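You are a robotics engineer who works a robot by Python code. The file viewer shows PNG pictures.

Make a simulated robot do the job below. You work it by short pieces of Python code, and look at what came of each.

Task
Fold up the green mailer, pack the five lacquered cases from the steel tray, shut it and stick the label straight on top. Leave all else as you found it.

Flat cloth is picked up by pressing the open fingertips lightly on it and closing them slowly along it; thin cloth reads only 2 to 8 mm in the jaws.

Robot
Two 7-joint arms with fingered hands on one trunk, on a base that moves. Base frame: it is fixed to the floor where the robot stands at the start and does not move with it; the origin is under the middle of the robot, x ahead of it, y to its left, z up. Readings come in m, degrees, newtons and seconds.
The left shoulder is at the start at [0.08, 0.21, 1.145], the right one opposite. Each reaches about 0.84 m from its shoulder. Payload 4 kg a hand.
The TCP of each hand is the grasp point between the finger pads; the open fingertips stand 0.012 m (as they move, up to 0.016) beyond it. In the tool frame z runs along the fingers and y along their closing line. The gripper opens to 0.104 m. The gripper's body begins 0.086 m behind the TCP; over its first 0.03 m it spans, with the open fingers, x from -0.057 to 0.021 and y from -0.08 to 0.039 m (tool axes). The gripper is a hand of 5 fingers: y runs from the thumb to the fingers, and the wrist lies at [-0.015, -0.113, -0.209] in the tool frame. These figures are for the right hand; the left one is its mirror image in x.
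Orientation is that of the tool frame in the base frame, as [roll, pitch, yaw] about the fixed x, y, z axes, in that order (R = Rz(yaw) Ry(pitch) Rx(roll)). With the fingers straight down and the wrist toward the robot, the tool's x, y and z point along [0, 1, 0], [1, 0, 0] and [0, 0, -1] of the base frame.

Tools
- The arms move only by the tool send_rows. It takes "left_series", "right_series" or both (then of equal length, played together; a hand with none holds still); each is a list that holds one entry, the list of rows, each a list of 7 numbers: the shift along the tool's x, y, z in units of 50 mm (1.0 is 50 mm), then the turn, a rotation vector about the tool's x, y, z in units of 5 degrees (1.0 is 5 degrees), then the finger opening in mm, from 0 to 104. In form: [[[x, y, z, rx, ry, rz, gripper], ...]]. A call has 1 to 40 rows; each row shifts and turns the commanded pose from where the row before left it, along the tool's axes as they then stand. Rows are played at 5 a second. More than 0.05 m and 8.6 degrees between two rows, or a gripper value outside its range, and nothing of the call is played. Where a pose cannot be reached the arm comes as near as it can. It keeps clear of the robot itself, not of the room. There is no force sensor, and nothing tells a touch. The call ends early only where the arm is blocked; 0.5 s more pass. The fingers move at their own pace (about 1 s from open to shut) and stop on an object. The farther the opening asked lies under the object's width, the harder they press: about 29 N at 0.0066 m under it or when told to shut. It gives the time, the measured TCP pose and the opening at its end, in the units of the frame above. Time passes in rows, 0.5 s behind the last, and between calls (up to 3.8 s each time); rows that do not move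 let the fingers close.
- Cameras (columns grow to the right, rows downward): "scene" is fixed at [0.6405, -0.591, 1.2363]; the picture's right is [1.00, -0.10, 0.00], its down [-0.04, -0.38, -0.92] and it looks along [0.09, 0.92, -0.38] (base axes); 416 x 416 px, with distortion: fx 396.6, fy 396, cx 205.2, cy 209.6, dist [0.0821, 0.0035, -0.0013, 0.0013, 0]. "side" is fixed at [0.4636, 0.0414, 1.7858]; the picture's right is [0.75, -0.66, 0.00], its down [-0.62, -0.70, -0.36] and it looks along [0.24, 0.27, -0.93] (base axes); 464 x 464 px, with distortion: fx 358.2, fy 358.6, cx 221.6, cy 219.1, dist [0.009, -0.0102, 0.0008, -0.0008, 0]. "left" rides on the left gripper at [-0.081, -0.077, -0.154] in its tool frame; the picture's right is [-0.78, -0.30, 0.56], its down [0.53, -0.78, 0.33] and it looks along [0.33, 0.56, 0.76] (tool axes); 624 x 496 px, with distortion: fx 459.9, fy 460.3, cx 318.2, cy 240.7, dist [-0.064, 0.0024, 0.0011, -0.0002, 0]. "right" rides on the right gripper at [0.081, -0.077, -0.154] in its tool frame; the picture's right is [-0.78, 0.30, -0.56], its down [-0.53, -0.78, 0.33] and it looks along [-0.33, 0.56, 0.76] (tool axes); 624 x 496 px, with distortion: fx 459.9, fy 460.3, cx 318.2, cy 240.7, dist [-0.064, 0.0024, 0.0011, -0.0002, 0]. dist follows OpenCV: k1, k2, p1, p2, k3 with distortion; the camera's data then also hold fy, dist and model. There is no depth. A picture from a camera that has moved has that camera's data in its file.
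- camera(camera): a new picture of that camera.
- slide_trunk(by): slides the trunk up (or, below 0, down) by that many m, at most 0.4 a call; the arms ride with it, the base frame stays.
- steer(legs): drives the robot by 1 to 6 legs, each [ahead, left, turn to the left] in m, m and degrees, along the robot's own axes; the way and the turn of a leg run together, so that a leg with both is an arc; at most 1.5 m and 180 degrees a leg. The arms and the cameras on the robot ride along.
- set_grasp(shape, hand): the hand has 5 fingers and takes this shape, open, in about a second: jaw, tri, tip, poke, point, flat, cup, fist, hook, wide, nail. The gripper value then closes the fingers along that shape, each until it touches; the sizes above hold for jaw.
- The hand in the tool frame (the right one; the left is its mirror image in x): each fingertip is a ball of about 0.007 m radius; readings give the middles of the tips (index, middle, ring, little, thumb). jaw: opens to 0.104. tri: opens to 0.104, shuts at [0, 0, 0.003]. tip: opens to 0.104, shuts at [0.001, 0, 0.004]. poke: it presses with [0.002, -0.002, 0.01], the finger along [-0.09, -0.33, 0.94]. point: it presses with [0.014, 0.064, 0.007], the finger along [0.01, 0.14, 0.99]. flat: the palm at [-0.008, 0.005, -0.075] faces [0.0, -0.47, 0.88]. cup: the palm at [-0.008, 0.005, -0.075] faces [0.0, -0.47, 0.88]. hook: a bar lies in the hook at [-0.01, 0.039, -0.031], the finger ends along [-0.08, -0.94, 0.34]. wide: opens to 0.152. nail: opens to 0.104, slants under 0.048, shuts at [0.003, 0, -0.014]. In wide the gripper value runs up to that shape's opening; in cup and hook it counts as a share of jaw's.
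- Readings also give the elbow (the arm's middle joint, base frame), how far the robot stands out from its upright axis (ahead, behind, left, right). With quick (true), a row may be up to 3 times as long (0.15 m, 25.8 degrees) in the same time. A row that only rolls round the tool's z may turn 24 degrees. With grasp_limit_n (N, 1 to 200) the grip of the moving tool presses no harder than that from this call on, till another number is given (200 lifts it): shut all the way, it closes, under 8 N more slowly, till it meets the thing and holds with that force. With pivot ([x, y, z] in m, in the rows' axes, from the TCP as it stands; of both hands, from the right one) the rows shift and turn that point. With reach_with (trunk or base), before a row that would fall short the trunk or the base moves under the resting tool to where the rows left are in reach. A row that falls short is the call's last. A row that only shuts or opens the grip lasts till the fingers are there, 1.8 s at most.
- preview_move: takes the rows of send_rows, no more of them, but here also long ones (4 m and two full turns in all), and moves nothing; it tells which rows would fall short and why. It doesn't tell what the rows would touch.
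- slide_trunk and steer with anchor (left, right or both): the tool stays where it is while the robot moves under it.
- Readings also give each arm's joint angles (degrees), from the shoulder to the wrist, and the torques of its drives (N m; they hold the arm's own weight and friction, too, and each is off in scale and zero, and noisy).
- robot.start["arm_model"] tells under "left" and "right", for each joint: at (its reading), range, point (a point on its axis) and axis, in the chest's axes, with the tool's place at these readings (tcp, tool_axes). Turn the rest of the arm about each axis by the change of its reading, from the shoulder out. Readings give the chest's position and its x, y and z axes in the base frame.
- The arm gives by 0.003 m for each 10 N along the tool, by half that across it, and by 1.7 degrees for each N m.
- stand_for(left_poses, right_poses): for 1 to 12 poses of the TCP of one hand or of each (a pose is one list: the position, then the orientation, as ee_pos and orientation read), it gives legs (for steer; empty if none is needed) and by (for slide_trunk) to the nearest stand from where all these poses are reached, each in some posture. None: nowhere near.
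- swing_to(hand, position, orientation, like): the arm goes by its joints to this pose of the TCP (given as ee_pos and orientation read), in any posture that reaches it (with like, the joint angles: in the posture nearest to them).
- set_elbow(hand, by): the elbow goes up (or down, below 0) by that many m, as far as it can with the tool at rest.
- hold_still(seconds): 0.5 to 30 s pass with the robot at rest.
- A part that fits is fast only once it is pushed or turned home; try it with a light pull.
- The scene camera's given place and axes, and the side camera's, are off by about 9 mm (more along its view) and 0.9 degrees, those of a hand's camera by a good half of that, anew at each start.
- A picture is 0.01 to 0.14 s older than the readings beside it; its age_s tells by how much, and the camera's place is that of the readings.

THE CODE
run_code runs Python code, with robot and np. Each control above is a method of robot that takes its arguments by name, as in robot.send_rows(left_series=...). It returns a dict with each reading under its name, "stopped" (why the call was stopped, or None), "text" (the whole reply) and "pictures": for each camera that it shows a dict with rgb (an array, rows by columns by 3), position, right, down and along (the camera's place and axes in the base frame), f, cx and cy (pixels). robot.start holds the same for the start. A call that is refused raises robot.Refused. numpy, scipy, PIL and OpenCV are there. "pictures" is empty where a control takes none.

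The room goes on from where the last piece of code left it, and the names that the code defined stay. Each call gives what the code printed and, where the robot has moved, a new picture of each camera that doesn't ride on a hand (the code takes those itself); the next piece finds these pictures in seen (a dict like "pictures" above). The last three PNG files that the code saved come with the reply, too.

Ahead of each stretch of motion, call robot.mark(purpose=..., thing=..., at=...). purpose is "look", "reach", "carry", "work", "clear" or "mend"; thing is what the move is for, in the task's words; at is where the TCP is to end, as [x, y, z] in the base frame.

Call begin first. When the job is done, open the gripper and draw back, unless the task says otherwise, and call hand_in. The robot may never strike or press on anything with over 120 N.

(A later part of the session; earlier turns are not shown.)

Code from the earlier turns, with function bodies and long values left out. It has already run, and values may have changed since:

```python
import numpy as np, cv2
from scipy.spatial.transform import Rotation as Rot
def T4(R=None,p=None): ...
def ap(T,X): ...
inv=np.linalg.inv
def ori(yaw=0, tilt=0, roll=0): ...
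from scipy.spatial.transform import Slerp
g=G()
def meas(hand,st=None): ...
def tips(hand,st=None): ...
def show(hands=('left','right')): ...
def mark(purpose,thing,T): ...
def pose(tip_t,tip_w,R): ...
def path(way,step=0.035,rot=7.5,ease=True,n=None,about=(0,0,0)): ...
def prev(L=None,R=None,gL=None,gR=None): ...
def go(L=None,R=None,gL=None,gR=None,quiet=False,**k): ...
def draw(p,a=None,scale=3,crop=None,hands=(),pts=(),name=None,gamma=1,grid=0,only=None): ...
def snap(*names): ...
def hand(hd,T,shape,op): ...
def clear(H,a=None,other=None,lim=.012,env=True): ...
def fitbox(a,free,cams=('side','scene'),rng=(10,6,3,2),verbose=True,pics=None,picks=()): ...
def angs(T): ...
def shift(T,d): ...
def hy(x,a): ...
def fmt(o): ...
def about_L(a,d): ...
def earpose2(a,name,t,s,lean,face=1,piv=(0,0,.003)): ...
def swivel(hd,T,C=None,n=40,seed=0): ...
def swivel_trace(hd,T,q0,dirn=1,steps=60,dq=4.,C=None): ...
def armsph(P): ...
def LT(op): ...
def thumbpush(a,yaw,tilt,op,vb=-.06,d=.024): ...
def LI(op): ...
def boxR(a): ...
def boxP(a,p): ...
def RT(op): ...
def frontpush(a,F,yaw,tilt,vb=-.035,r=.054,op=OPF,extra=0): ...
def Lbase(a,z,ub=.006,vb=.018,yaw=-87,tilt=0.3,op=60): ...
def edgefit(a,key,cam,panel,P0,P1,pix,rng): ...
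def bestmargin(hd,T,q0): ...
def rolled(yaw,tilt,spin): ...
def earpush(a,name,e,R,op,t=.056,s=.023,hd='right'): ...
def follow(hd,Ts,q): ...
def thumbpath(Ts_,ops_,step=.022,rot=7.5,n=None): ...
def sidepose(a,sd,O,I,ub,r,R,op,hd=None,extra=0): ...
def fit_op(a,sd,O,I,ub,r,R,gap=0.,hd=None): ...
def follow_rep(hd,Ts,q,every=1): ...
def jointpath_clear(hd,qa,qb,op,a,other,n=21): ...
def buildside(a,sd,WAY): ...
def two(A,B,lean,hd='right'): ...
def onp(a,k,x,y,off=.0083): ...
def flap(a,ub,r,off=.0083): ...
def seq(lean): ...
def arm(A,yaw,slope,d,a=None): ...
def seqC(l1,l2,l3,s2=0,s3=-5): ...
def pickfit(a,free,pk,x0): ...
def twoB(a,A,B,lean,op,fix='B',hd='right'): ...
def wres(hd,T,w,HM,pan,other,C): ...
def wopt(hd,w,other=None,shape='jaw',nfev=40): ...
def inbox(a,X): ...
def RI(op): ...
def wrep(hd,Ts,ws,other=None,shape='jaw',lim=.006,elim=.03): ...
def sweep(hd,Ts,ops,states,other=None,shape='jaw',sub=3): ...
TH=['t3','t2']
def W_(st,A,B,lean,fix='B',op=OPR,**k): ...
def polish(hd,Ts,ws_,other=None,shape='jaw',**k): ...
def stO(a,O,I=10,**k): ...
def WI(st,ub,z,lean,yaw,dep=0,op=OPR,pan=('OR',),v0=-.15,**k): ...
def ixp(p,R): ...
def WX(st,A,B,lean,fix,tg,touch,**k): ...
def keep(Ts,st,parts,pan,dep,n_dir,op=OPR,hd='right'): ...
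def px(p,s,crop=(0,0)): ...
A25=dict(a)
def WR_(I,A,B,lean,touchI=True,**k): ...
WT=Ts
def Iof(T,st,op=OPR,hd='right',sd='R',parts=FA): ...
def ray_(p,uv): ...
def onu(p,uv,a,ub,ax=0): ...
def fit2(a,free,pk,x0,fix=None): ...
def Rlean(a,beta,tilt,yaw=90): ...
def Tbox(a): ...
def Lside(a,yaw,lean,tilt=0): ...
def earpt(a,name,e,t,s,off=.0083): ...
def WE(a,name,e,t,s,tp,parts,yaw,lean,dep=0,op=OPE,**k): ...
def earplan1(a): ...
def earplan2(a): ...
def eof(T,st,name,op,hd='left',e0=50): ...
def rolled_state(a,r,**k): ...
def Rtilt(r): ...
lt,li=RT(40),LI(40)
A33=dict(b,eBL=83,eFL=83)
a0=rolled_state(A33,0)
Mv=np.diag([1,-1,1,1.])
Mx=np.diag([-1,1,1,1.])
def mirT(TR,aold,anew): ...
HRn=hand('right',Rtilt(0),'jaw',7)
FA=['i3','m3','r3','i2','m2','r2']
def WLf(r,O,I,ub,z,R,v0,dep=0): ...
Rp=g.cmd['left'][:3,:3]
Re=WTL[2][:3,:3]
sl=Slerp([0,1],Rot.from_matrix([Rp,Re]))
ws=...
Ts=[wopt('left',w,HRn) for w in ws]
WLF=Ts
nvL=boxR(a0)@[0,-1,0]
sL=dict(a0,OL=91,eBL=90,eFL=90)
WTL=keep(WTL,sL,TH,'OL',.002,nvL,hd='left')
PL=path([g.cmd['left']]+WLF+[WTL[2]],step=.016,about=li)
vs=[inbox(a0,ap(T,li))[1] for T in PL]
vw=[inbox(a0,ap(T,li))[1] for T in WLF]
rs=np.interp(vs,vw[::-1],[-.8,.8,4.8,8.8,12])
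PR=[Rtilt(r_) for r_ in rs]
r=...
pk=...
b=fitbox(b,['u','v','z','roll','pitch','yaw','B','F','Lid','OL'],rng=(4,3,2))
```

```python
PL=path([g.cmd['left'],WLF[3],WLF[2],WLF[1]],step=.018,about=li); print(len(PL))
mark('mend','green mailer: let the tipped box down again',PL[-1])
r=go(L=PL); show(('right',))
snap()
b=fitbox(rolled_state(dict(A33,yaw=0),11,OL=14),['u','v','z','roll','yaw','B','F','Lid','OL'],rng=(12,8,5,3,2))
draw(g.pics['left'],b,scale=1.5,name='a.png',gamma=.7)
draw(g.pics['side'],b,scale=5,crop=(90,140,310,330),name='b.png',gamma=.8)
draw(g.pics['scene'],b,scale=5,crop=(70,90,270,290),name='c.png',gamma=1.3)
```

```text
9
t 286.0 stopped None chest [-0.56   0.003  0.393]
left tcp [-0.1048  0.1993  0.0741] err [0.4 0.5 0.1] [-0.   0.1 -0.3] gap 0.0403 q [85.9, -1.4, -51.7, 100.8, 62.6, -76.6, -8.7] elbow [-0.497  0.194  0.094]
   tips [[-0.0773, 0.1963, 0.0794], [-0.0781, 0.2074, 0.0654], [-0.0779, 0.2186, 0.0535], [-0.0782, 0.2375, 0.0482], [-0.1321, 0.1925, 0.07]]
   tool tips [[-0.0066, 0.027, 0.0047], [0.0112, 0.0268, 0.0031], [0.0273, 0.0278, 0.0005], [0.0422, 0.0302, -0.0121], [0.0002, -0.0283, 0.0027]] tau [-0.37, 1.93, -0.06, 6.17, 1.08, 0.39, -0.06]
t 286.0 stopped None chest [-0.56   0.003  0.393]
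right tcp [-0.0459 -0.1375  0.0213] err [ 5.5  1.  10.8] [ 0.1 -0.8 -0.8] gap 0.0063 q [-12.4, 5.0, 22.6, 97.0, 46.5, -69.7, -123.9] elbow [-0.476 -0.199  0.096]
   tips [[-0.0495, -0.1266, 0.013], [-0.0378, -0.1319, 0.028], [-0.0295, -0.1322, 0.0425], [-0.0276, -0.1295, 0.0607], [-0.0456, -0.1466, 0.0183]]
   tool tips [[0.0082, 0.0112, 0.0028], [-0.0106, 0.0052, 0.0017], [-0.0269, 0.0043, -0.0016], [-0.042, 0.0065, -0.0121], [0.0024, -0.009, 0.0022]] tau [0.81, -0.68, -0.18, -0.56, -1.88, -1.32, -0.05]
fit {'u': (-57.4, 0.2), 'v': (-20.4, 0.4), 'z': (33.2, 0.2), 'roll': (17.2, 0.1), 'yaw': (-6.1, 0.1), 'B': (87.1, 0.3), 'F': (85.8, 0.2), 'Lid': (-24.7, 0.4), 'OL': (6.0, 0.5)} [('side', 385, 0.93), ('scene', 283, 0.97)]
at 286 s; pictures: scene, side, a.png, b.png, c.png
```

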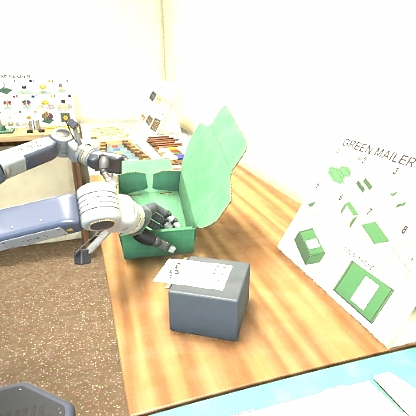

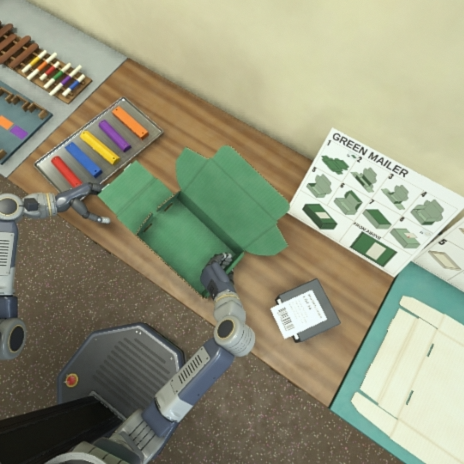

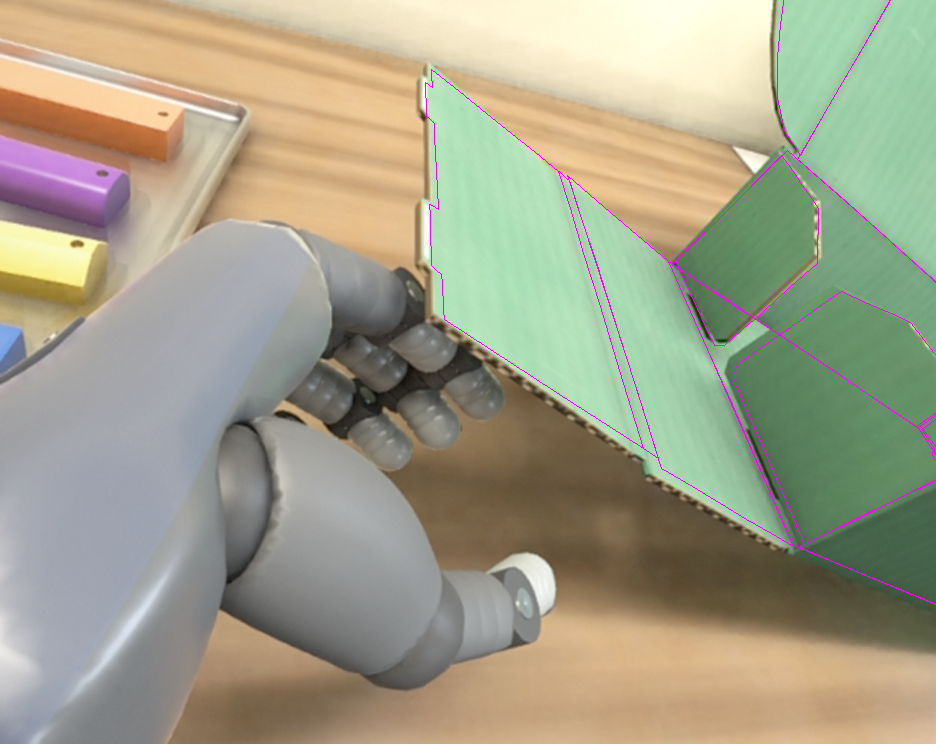

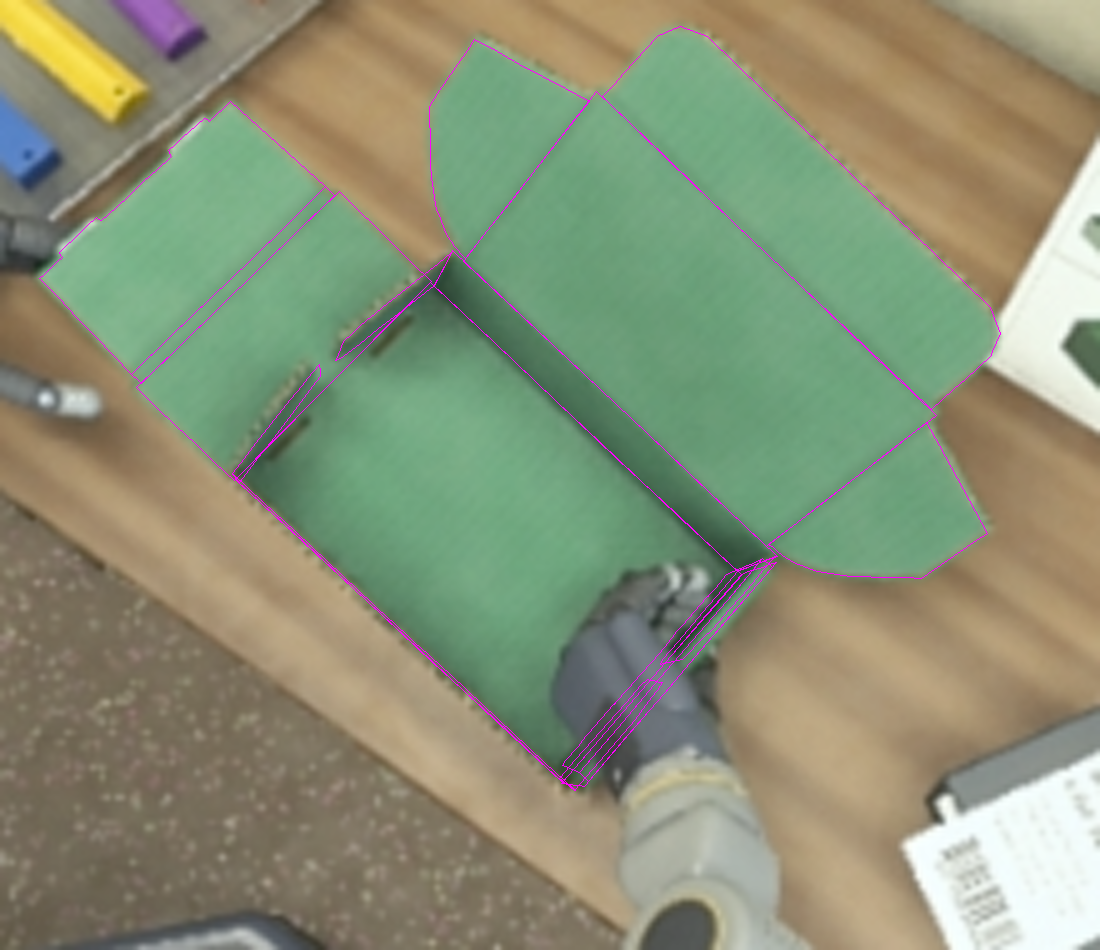

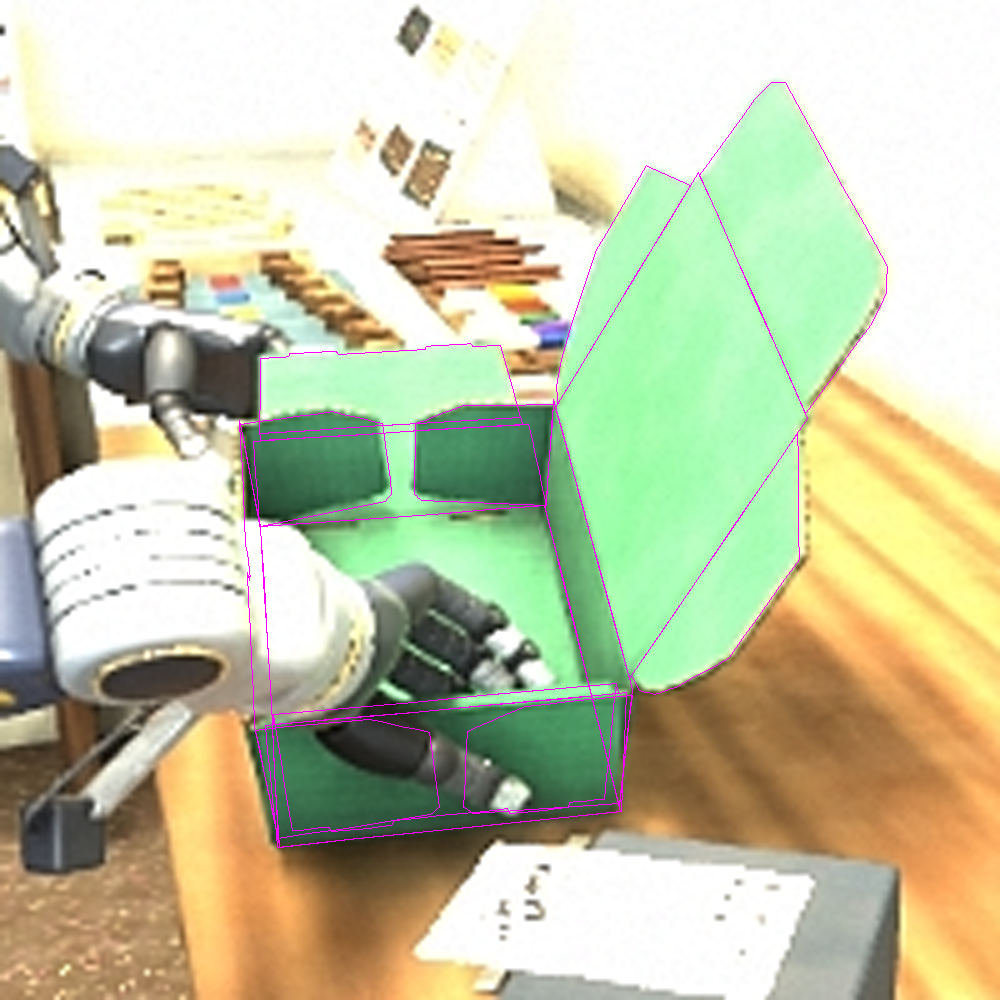

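```python
A35=dict(b,eBL=83,eFL=83,IL=0); a0=rolled_state(A35,0); print({k:round(a0[k],4) for k in ('u','v','z','yaw')})
R1=boxR(a0)@boxR(dict(yaw=1.7)).T@g.cmd['left'][:3,:3]
T=pose(li,boxP(a0,[-.008,.206,.09]),R1)
w=dict(a=A35,op=40,T=T,tg=[(li,inbox(A35,ap(T,li)),[1,1,.02])],touch=[(['i3','i2','i1'],'IL',-.002)],may=[(TH+FA,['IL','ML','OL'])],wp=0,wR=.3,me=.014,skip=('eFL','eBL'))
Lc1=wopt('left',w); wrep('left',[Lc1],[w])
Lc2=pose(li,boxP(a0,[-.006,.203,.072]),R1)
def Rbase(a,z,ub=-.012,vb=-.022,op=40,yaw=88,tilt=.3): return pose(RI(op),boxP(a,[ub,vb,z]),boxR(a)@ori(yaw,tilt))
TR0=g.cmd['right']; M=meas('right'); Ra=T4(TR0[:3,:3],M[:3,3]+[0,-.003,.003])
Rb=shift(Ra,[0,-.006,.035]); Rc_=pose(RI(40),boxP(a0,[.012,-.088,.095]),Rlean(a0,30,6)); Rd=pose(RI(40),boxP(a0,[-.006,-.035,.090]),Rlean(a0,10,1)); Re_=Rbase(a0,.05); Rf=Rbase(a0,-.0005)
PR1=[T4(TR0[:3,:3],(TR0[:3,3]+Ra[:3,3])/2),Ra,Ra,Ra,Ra]
PR2=path([Ra,Rb,Rc_,Rd,Re_,Rf],step=.02)
PL1=path([g.cmd['left'],Lc1],n=4)
PL=PL1+[Lc1]*3+path([Lc1,Lc2],n=5); PR=[TR0]*1+PR1+[Ra]+PR2; gR=[0]*3+[40]*(len(PR)-3)
s8=rolled_state(A35,9,OL=14)
for T in PR2: print((inbox(a0,ap(T,RT(40)))*1e3).round(),(inbox(a0,ap(T,RI(40)))*1e3).round(),clear(hand('right',T,'jaw',40),s8,lim=.008,env=False),clear(hand('right',T,'jaw',40),a0,lim=.008,env=False))
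r=prev(L=PL,R=PR); print(len(PL),len(PR))
```

```text
{'u': np.float64(-0.0568), 'v': np.float64(-0.0151), 'z': np.float64(0.0), 'yaw': -6.147}
0 (-6, 9, -56) th [-62 208  80] ix [ -8 211  89] {'IL': ('i1', 2.0)}
[  30. -153.   32.] [  20. -100.   25.] {'OR': ('palm', 6.3), 'MR': ('palm', 3.1), 'IR': ('palm', 3.1)} {'eFR': ('palm', 3.8), 'eBR': ('i3', 7.7), 'OR': ('palm', 1.6), 'MR': ('palm', -0.8), 'IR': ('palm', -0.8)}
[  31. -156.   47.] [  20. -102.   40.] {'IR': ('i3', 6.8)} {'eBR': ('i3', 4.8), 'OR': ('i3', 7.2), 'MR': ('r3', 5.0), 'IR': ('i3', 0.7)}
[  30. -157.   64.] [  20. -103.   58.] {} {'eBR': ('i3', 4.6), 'OR': ('i3', 6.6), 'MR': ('m3', 1.7), 'IR': ('i3', 0.1)}
[  27. -153.   82.] [ 17. -98.  79.] {} {'MR': ('i3', 7.0), 'IR': ('i3', 7.0)}
[  21. -146.   93.] [ 13. -91.  93.] {} {}
[  16. -134.   94.] [  9. -80.  95.] {} {}
[   8. -113.   94.] [  2. -58.  93.] {} {}
[  1. -93.  92.] [ -5. -38.  91.] {} {}
[ -3. -84.  84.] [ -9. -29.  82.] {} {}
[ -7. -78.  62.] [-12. -23.  61.] {} {}
[ -8. -77.  42.] [-12. -22.  41.] {} {}
[ -8. -77.  23.] [-12. -22.  22.] {'base': ('i3', -1.8)} {}
[ -8. -77.   9.] [-12. -22.   7.] {'base': ('m3', -7.9)} {'base': ('i3', -1.2)}
[ -8. -77.   1.] [-12. -22.  -0.] {'base': ('r2', -7.7)} {'base': ('t3', -8.0)}
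preview: every row is in reach
left fingertips at the last pose, as now bent (base frame): [[0.562, 0.521, 0.892], [0.561, 0.53, 0.878], [0.559, 0.543, 0.867], [0.557, 0.561, 0.861], [0.508, 0.511, 0.882]]
right fingertips at the last pose, as now bent (base frame): [[0.583, 0.281, 0.822], [0.601, 0.277, 0.823], [0.618, 0.277, 0.827], [0.633, 0.28, 0.837], [0.59, 0.261, 0.823]]
12 21
at 286 s; pictures: scene, side
```

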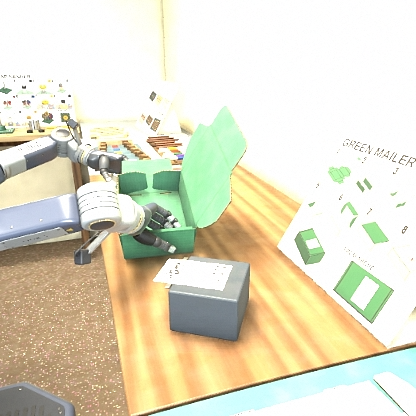

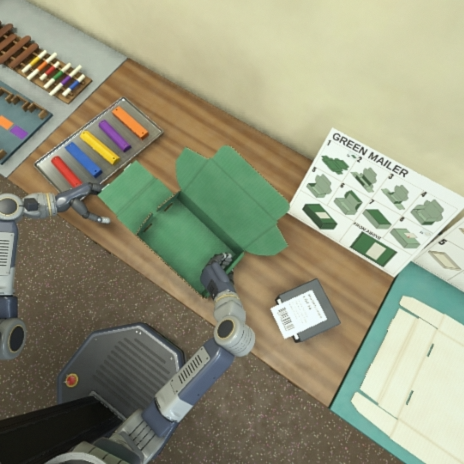

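```python
mark('mend','green mailer: take it on the left hand and free the right',Ra)
r=go(L=PL,R=PR[:7],gR=gR[:7])
snap()
b=fitbox(rolled_state(A35,10,OL=14),['u','v','z','roll','yaw','B','F','Lid','OL'],rng=(10,6,4,3,2))
draw(g.pics['right'],None,scale=1.5,name='a.png',gamma=.7)
draw(g.pics['side'],b,scale=5,crop=(90,140,310,330),name='b.png',gamma=.8)
draw(g.pics['scene'],b,scale=5,crop=(70,90,270,290),name='c.png',gamma=1.3)
```

```text
t 289.5 stopped None chest [-0.558  0.003  0.393]
left tcp [-0.0679  0.1924  0.0654] err [-0.  -0.7 -1.4] [-0.2 -0.  -0.1] gap 0.0409 q [76.2, 15.4, -57.3, 88.7, 75.4, -67.8, -7.6] elbow [-0.484  0.284  0.101]
   tips [[-0.041, 0.1858, 0.0708], [-0.0404, 0.1968, 0.0568], [-0.0386, 0.2079, 0.0448], [-0.0364, 0.2266, 0.0395], [-0.0959, 0.1893, 0.0612]]
   tool tips [[-0.0066, 0.027, 0.0047], [0.0112, 0.0268, 0.0031], [0.0273, 0.0278, 0.0005], [0.0422, 0.0302, -0.0121], [0.0002, -0.0283, 0.0027]] tau [-0.27, 4.73, 1.28, 6.18, 1.09, 0.28, -0.05]
right tcp [-0.0428 -0.1408  0.0242] err [ 3.1 -0.3 -0.1] [-0.1 -0.  -0.3] gap 0.0421 q [-11.8, 6.3, 22.7, 97.0, 45.6, -72.0, -123.5] elbow [-0.468 -0.195  0.091]
   tips [[-0.0449, -0.113, 0.0163], [-0.0329, -0.1134, 0.0287], [-0.025, -0.1117, 0.0436], [-0.0247, -0.109, 0.062], [-0.0399, -0.1694, 0.0226]]
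   tool tips [[0.006, 0.0281, 0.0039], [-0.0112, 0.0269, 0.0045], [-0.0276, 0.0278, 0.0004], [-0.0416, 0.03, -0.0116], [0.0006, -0.0286, 0.0031]] tau [0.36, 6.3, -0.68, 4.62, 0.65, 0.15, -0.14]
fit {'u': (-56.6, 0.1), 'v': (-21.4, 0.4), 'z': (25.3, 0.2), 'roll': (13.3, 0.1), 'yaw': (-5.3, 0.1), 'B': (87.0, 0.3), 'F': (85.5, 0.2), 'Lid': (-24.5, 0.4), 'OL': (9.3, 0.5)} [('side', 390, 0.89), ('scene', 267, 0.99)]
at 290 s; pictures: scene, side, a.png, b.png, c.png
```

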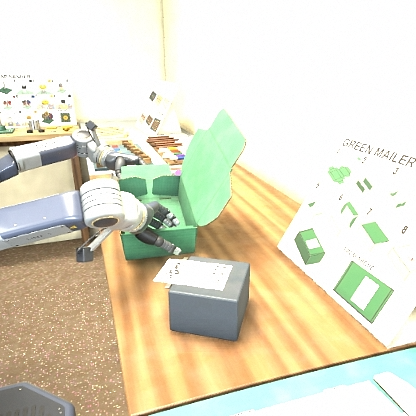

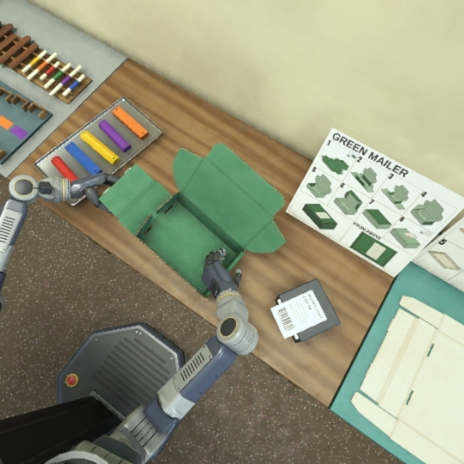

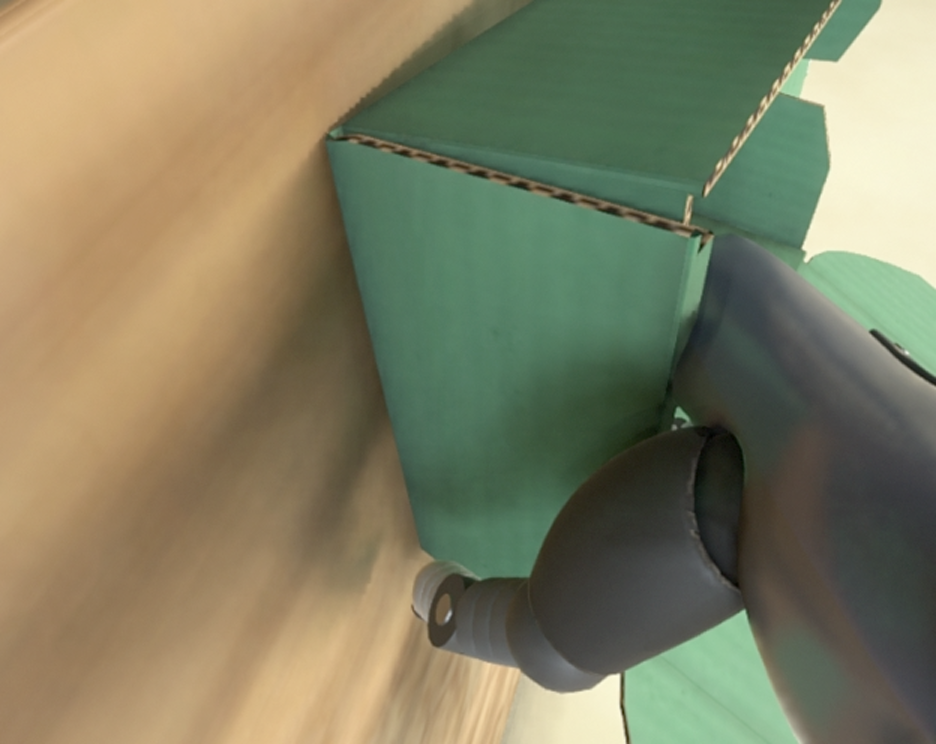

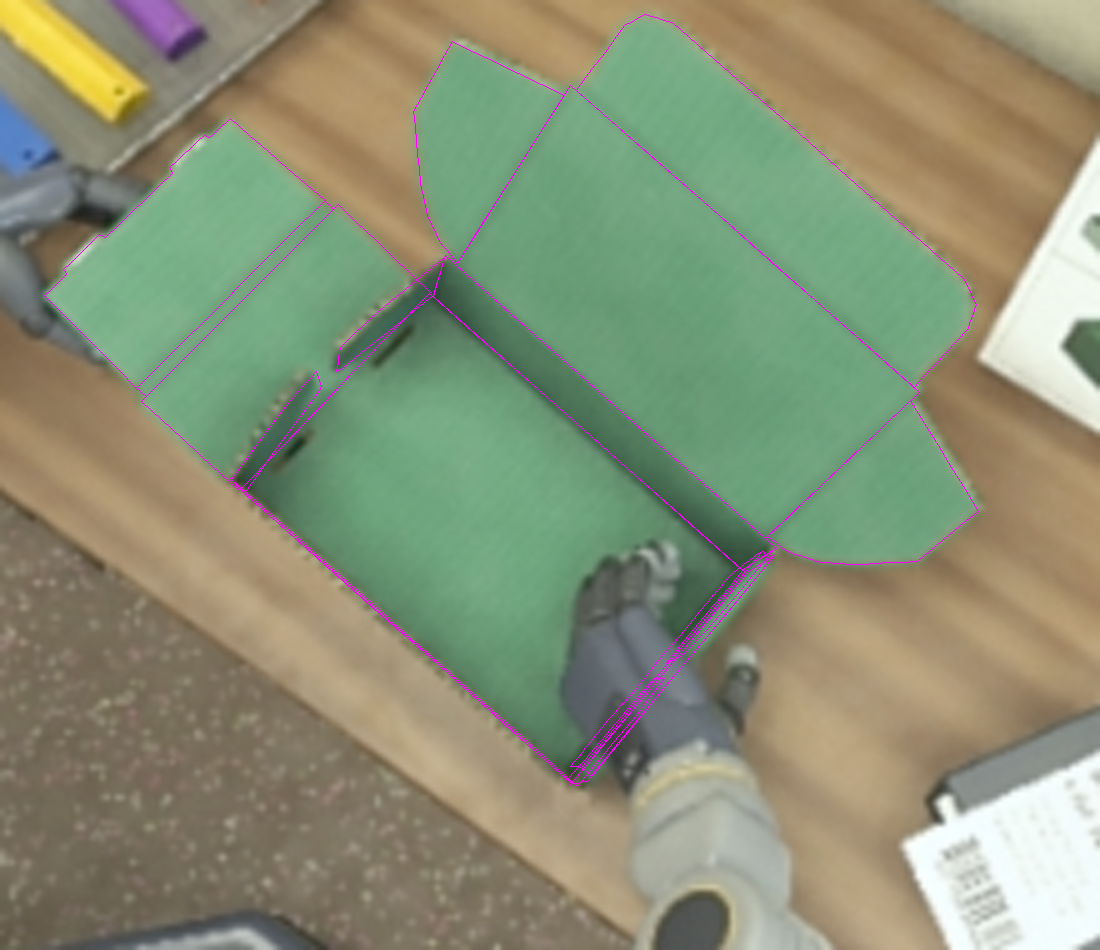

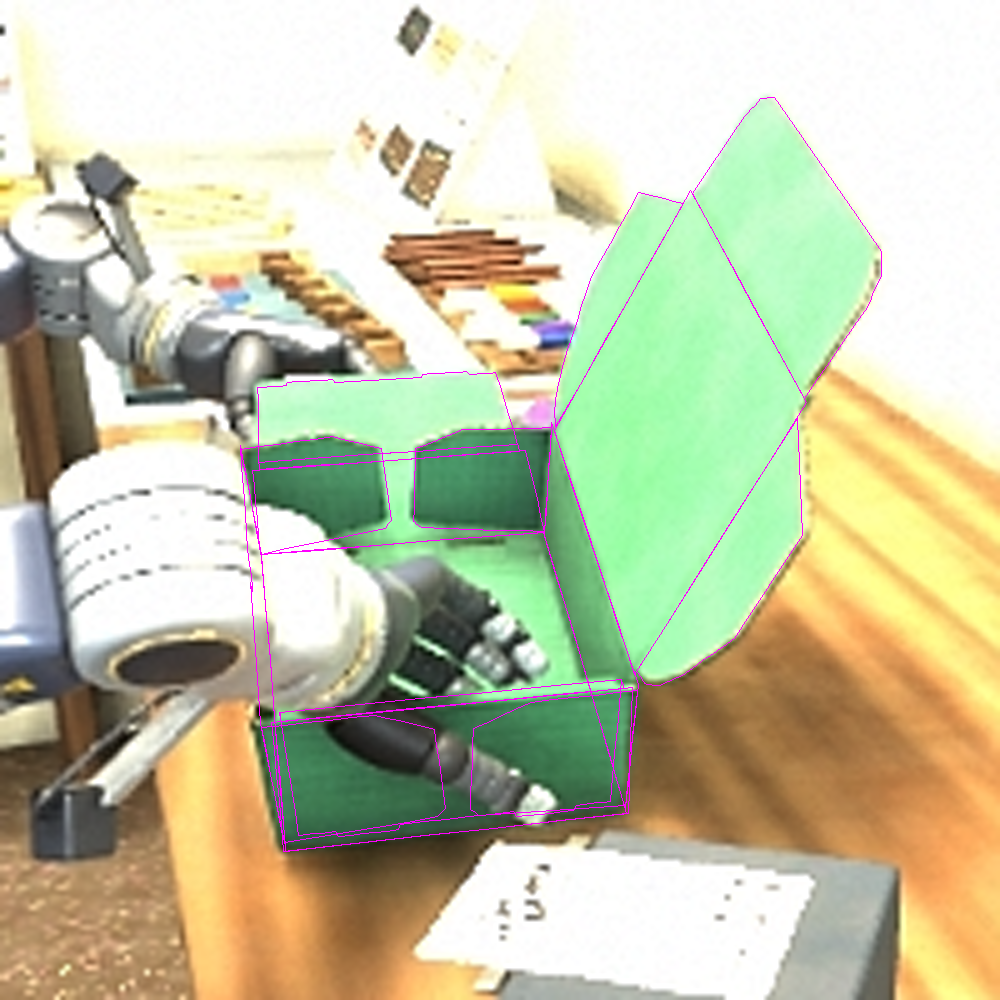

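```python
A36=dict(b); a0=rolled_state(A36,0); print({k:round(a0[k],4) for k in ('u','v','z','yaw')})
Ra=g.cmd['right']; Rb=shift(Ra,[0,-.002,.035]); Rc_=pose(RI(40),boxP(a0,[.012,-.090,.097]),Rlean(a0,30,6)); Rd=pose(RI(40),boxP(a0,[-.006,-.038,.092]),Rlean(a0,10,1)); Re_=Rbase(a0,.045); Rf=Rbase(a0,-.001)
PR=path([Ra,Rb,Rc_,Rd,Re_],step=.024)[:-1]+path([Re_,Re_],n=1)+path([Re_,Rf],step=.01,ease=False)
sweep('right',PR[:-6],40,A36,hand('left',meas('left'),'jaw',40))
r=prev(R=PR)
if 'short' not in r['text']:
    mark('work','green mailer: hold the floor down',PR[-1])
    r=go(R=PR); show(('left',))
    snap()
    b=fitbox(dict(a0,OL=45,IL=8),['u','v','yaw','B','F','Lid','OL','IL'],rng=(10,6,4,3,2))
    draw(g.pics['right'],b,scale=1.5,name='a.png',gamma=.7)
    draw(g.pics['side'],b,scale=5,crop=(90,140,310,330),name='b.png',gamma=.8)
    draw(g.pics['left'],b,scale=1.5,name='c.png',gamma=.7)
```

```text
{'u': np.float64(-0.0563), 'v': np.float64(-0.0182), 'z': np.float64(0.0), 'yaw': -5.27}
{'table': ('i3', 19.0, 0)}
preview: every row is in reach
right fingertips at the last pose, as now bent (base frame): [[0.585, 0.295, 0.82], [0.602, 0.296, 0.82], [0.619, 0.298, 0.824], [0.632, 0.302, 0.836], [0.597, 0.239, 0.821]]
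t 293.2 stopped None chest [-0.562  0.004  0.393]
right tcp [-0.0638 -0.0658  0.0141] err [ 3.9  0.8 11.2] [ 0.3 -0.4 -0.1] gap 0.0407 q [-15.7, 31.0, 18.6, 75.2, 28.2, -98.7, -77.8] elbow [-0.351 -0.162  0.126]
   tips [[-0.066, -0.0382, 0.0104], [-0.051, -0.0416, 0.0099], [-0.0329, -0.0417, 0.0142], [-0.0188, -0.0415, 0.0264], [-0.0686, -0.0941, 0.0105]]
   tool tips [[0.0057, 0.027, 0.004], [-0.0096, 0.0256, 0.0046], [-0.0276, 0.0278, 0.0004], [-0.0416, 0.03, -0.0116], [0.0012, -0.0287, 0.0032]] tau [-0.06, 3.36, -1.12, -0.39, -1.72, 0.8, -0.5]
t 293.2 stopped None chest [-0.562  0.004  0.393]
left tcp [-0.0683  0.1931  0.0659] err [-0.4  0.  -0.9] [-0. -0.  0.] gap 0.0409 q [76.1, 15.5, -57.3, 88.6, 75.4, -67.7, -7.6] elbow [-0.48   0.284  0.105]
   tips [[-0.0407, 0.1872, 0.0714], [-0.0407, 0.1976, 0.0573], [-0.039, 0.2087, 0.0454], [-0.0368, 0.2275, 0.0401], [-0.0962, 0.19, 0.0617]]
   tool tips [[-0.0063, 0.0277, 0.0041], [0.0112, 0.0268, 0.0031], [0.0273, 0.0278, 0.0005], [0.0422, 0.0302, -0.0121], [0.0002, -0.0283, 0.0027]] tau [-0.91, 5.18, 1.43, 6.15, 1.4, 0.4, -0.03]
fit {'u': (-56.7, 0.2), 'v': (-21.3, 0.3), 'yaw': (-5.4, 0.1), 'B': (86.6, 0.4), 'F': (85.0, 0.2), 'Lid': (-23.8, 0.5), 'OL': (32.7, 1.9), 'IL': (12.8, 3.1)} [('side', 272, 0.5), ('scene', 264, 0.99)]
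at 293 s; pictures: scene, side, a.png, b.png, c.png
```

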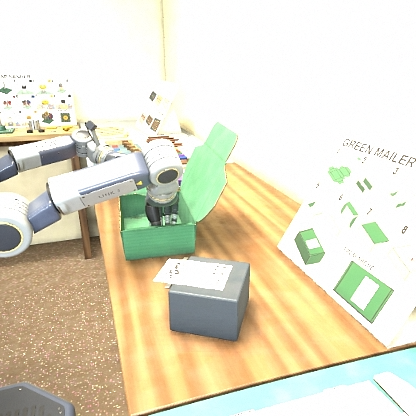

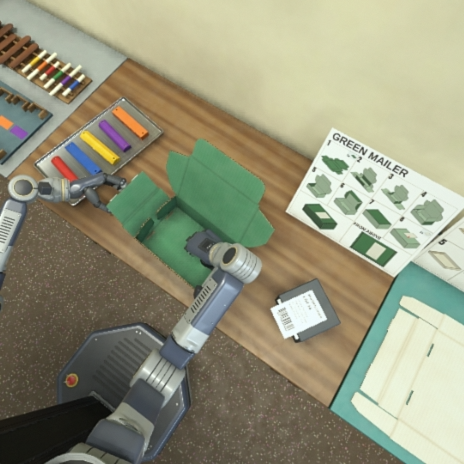

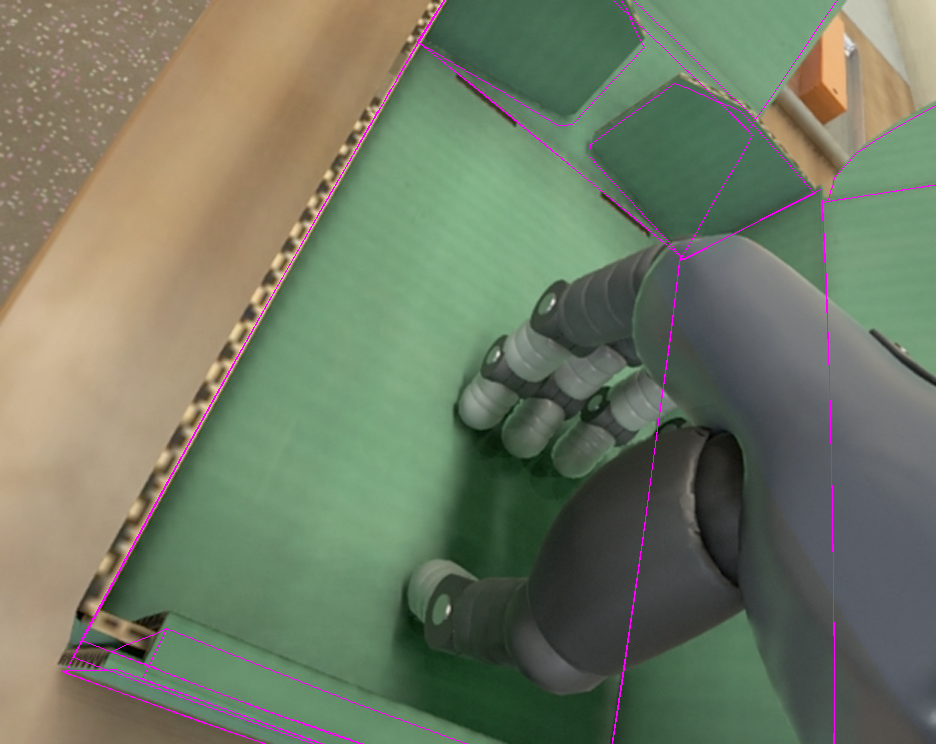

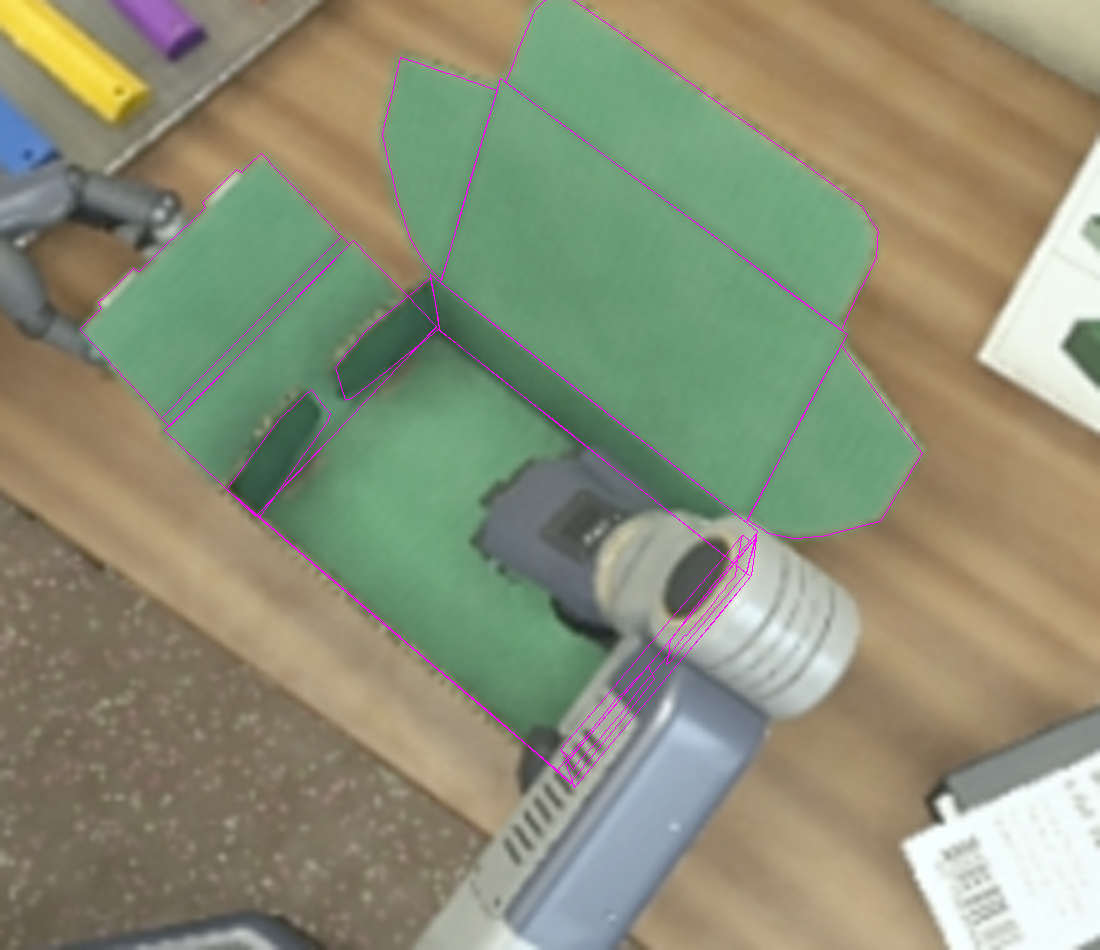

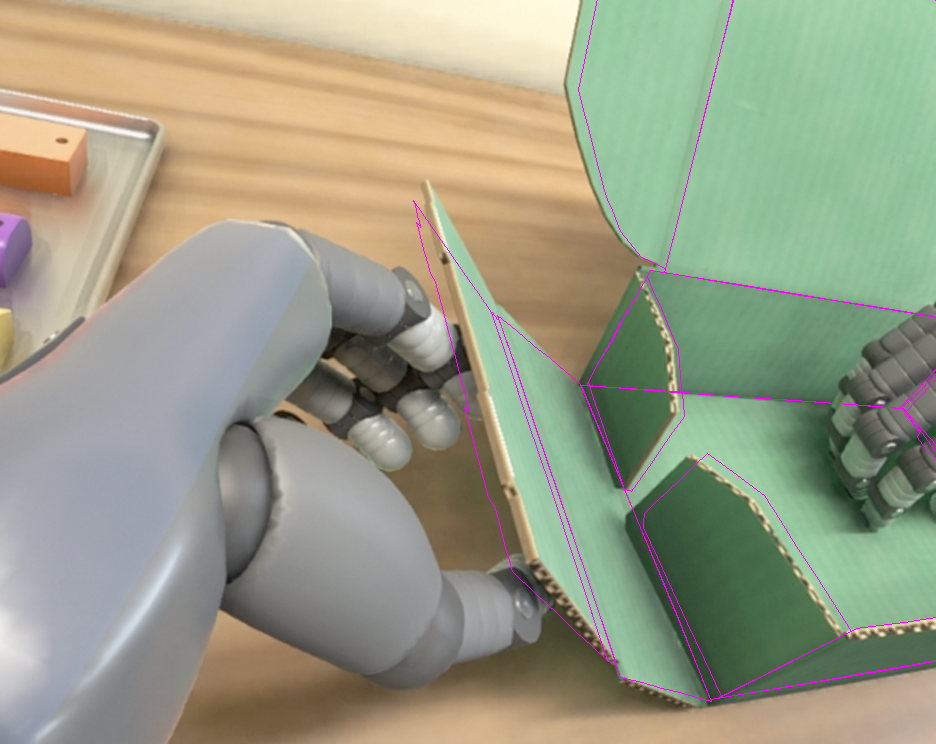

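```python
a=dict(b,u=-.0565,v=-.0197,yaw=-5.4,z=0,roll=0,pitch=0,eBL=82,eFL=79); a0=a; A37=dict(a); A33=dict(a)
HRn=hand('right',meas('right'),'jaw',40)
nvL=boxR(a)@[0,-1,0]; sL=dict(a,OL=91,eBL=90,eFL=90)
WTL=keep([mirT(T,A25,a) for T in WT],sL,TH,'OL',.002,nvL,hd='left')
Rp=g.cmd['left'][:3,:3]; sl=Slerp([0,1],Rot.from_matrix([Rp,WTL[2][:3,:3]]))
ws=[WLf(0,54,18,.012,.084,sl(.35).as_matrix(),.178),WLf(0,74,18,.032,.090,sl(.72).as_matrix(),.145)]
Ts=[wopt('left',w,HRn) for w in ws]; wrep('left',Ts,ws,HRn)
P1=path([g.cmd['left']]+Ts+[WTL[2]],step=.014,about=li)
P2=keep(path(WTL[2:7],step=.011,rot=7.8,about=li),sL,TH,'OL',.002,nvL,hd='left')
sweep('left',P2,40,[dict(sL,IL=Iof(T,sL,40,'left','L')) for T in P2],HRn)
print([clear(HRn,dict(sL,IL=I),lim=.04,env=False).get('IL') for I in (60,90,110)])
r=prev(L=P1+P2); print(len(P1),len(P2))
if 'short' not in r['text']:
    mark('work','green mailer: left side wall up',P1[-1])
    r=go(L=P1); print(inbox(a,tips('left')).round(4))
    snap()
    b=fitbox(dict(sL,IL=16),['u','v','yaw','B','F','Lid'],rng=(5,3,2))
    draw(g.pics['right'],b,scale=1.5,name='a.png',gamma=.7)
    draw(g.pics['side'],b,scale=5,crop=(90,140,310,330),name='b.png',gamma=.8)
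    draw(g.pics['left'],b,scale=1.5,name='c.png',gamma=.7)
```

```text
0 (-18, 24, -51) th [-40 176  66] ix [ 12 177  84] {'IL': ('i3', 0.0)}
1 (-27, 36, -43) th [-16 146  63] ix [ 32 145  90] {'OL': ('t3', 1.8), 'ML': ('t3', 1.9), 'IL': ('i3', -0.0)}
{'eBL': ('t3', 1.2, 0), 'OL': ('t3', -2.0, 0), 'ML': ('t3', 3.3, 2), 'IL': ('i3', -0.6, 7), 'eFL': ('t3', 1.4, 12)}
[None, ('m1', 35.0), ('m1', 34.5)]
preview: every row is in reach
left fingertips at the last pose, as now bent (base frame): [[0.575, 0.386, 0.892], [0.592, 0.391, 0.894], [0.606, 0.396, 0.901], [0.618, 0.402, 0.915], [0.573, 0.438, 0.869]]
10 13
t 295.9 stopped None chest [-0.561  0.005  0.393]
left tcp [-0.017   0.1053  0.074 ] err [-0.5  2.2 -1.6] [ 0.1 -0.1  0.2] gap 0.0419 q [62.7, 10.4, -59.3, 86.9, 84.3, -43.0, -40.3] elbow [-0.475  0.258  0.096]
   tips [[0.0051, 0.0974, 0.0912], [0.0113, 0.1093, 0.08], [0.0181, 0.1221, 0.0724], [0.0222, 0.1413, 0.0721], [-0.039, 0.1046, 0.0569]]
   tool tips [[-0.0062, 0.0282, 0.0032], [0.0112, 0.0268, 0.0031], [0.0273, 0.0278, 0.0005], [0.0422, 0.0302, -0.0121], [0.0005, -0.0277, 0.003]] tau [-2.11, 2.63, -1.01, 7.25, 1.07, -0.56, 0.06]
[[0.0503 0.1224 0.0912]
 [0.0554 0.1348 0.08  ]
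 [0.061  0.1481 0.0724]
 [0.0632 0.1677 0.0721]
 [0.0057 0.1254 0.0569]]
fit {'u': (-55.9, 0.2), 'v': (-22.9, 0.3), 'yaw': (-6.0, 0.1), 'B': (86.3, 0.4), 'F': (85.0, 0.2), 'Lid': (-23.3, 0.5)} [('side', 237, 0.53), ('scene', 259, 0.99)]
at 296 s; pictures: scene, side, a.png, b.png, c.png
```

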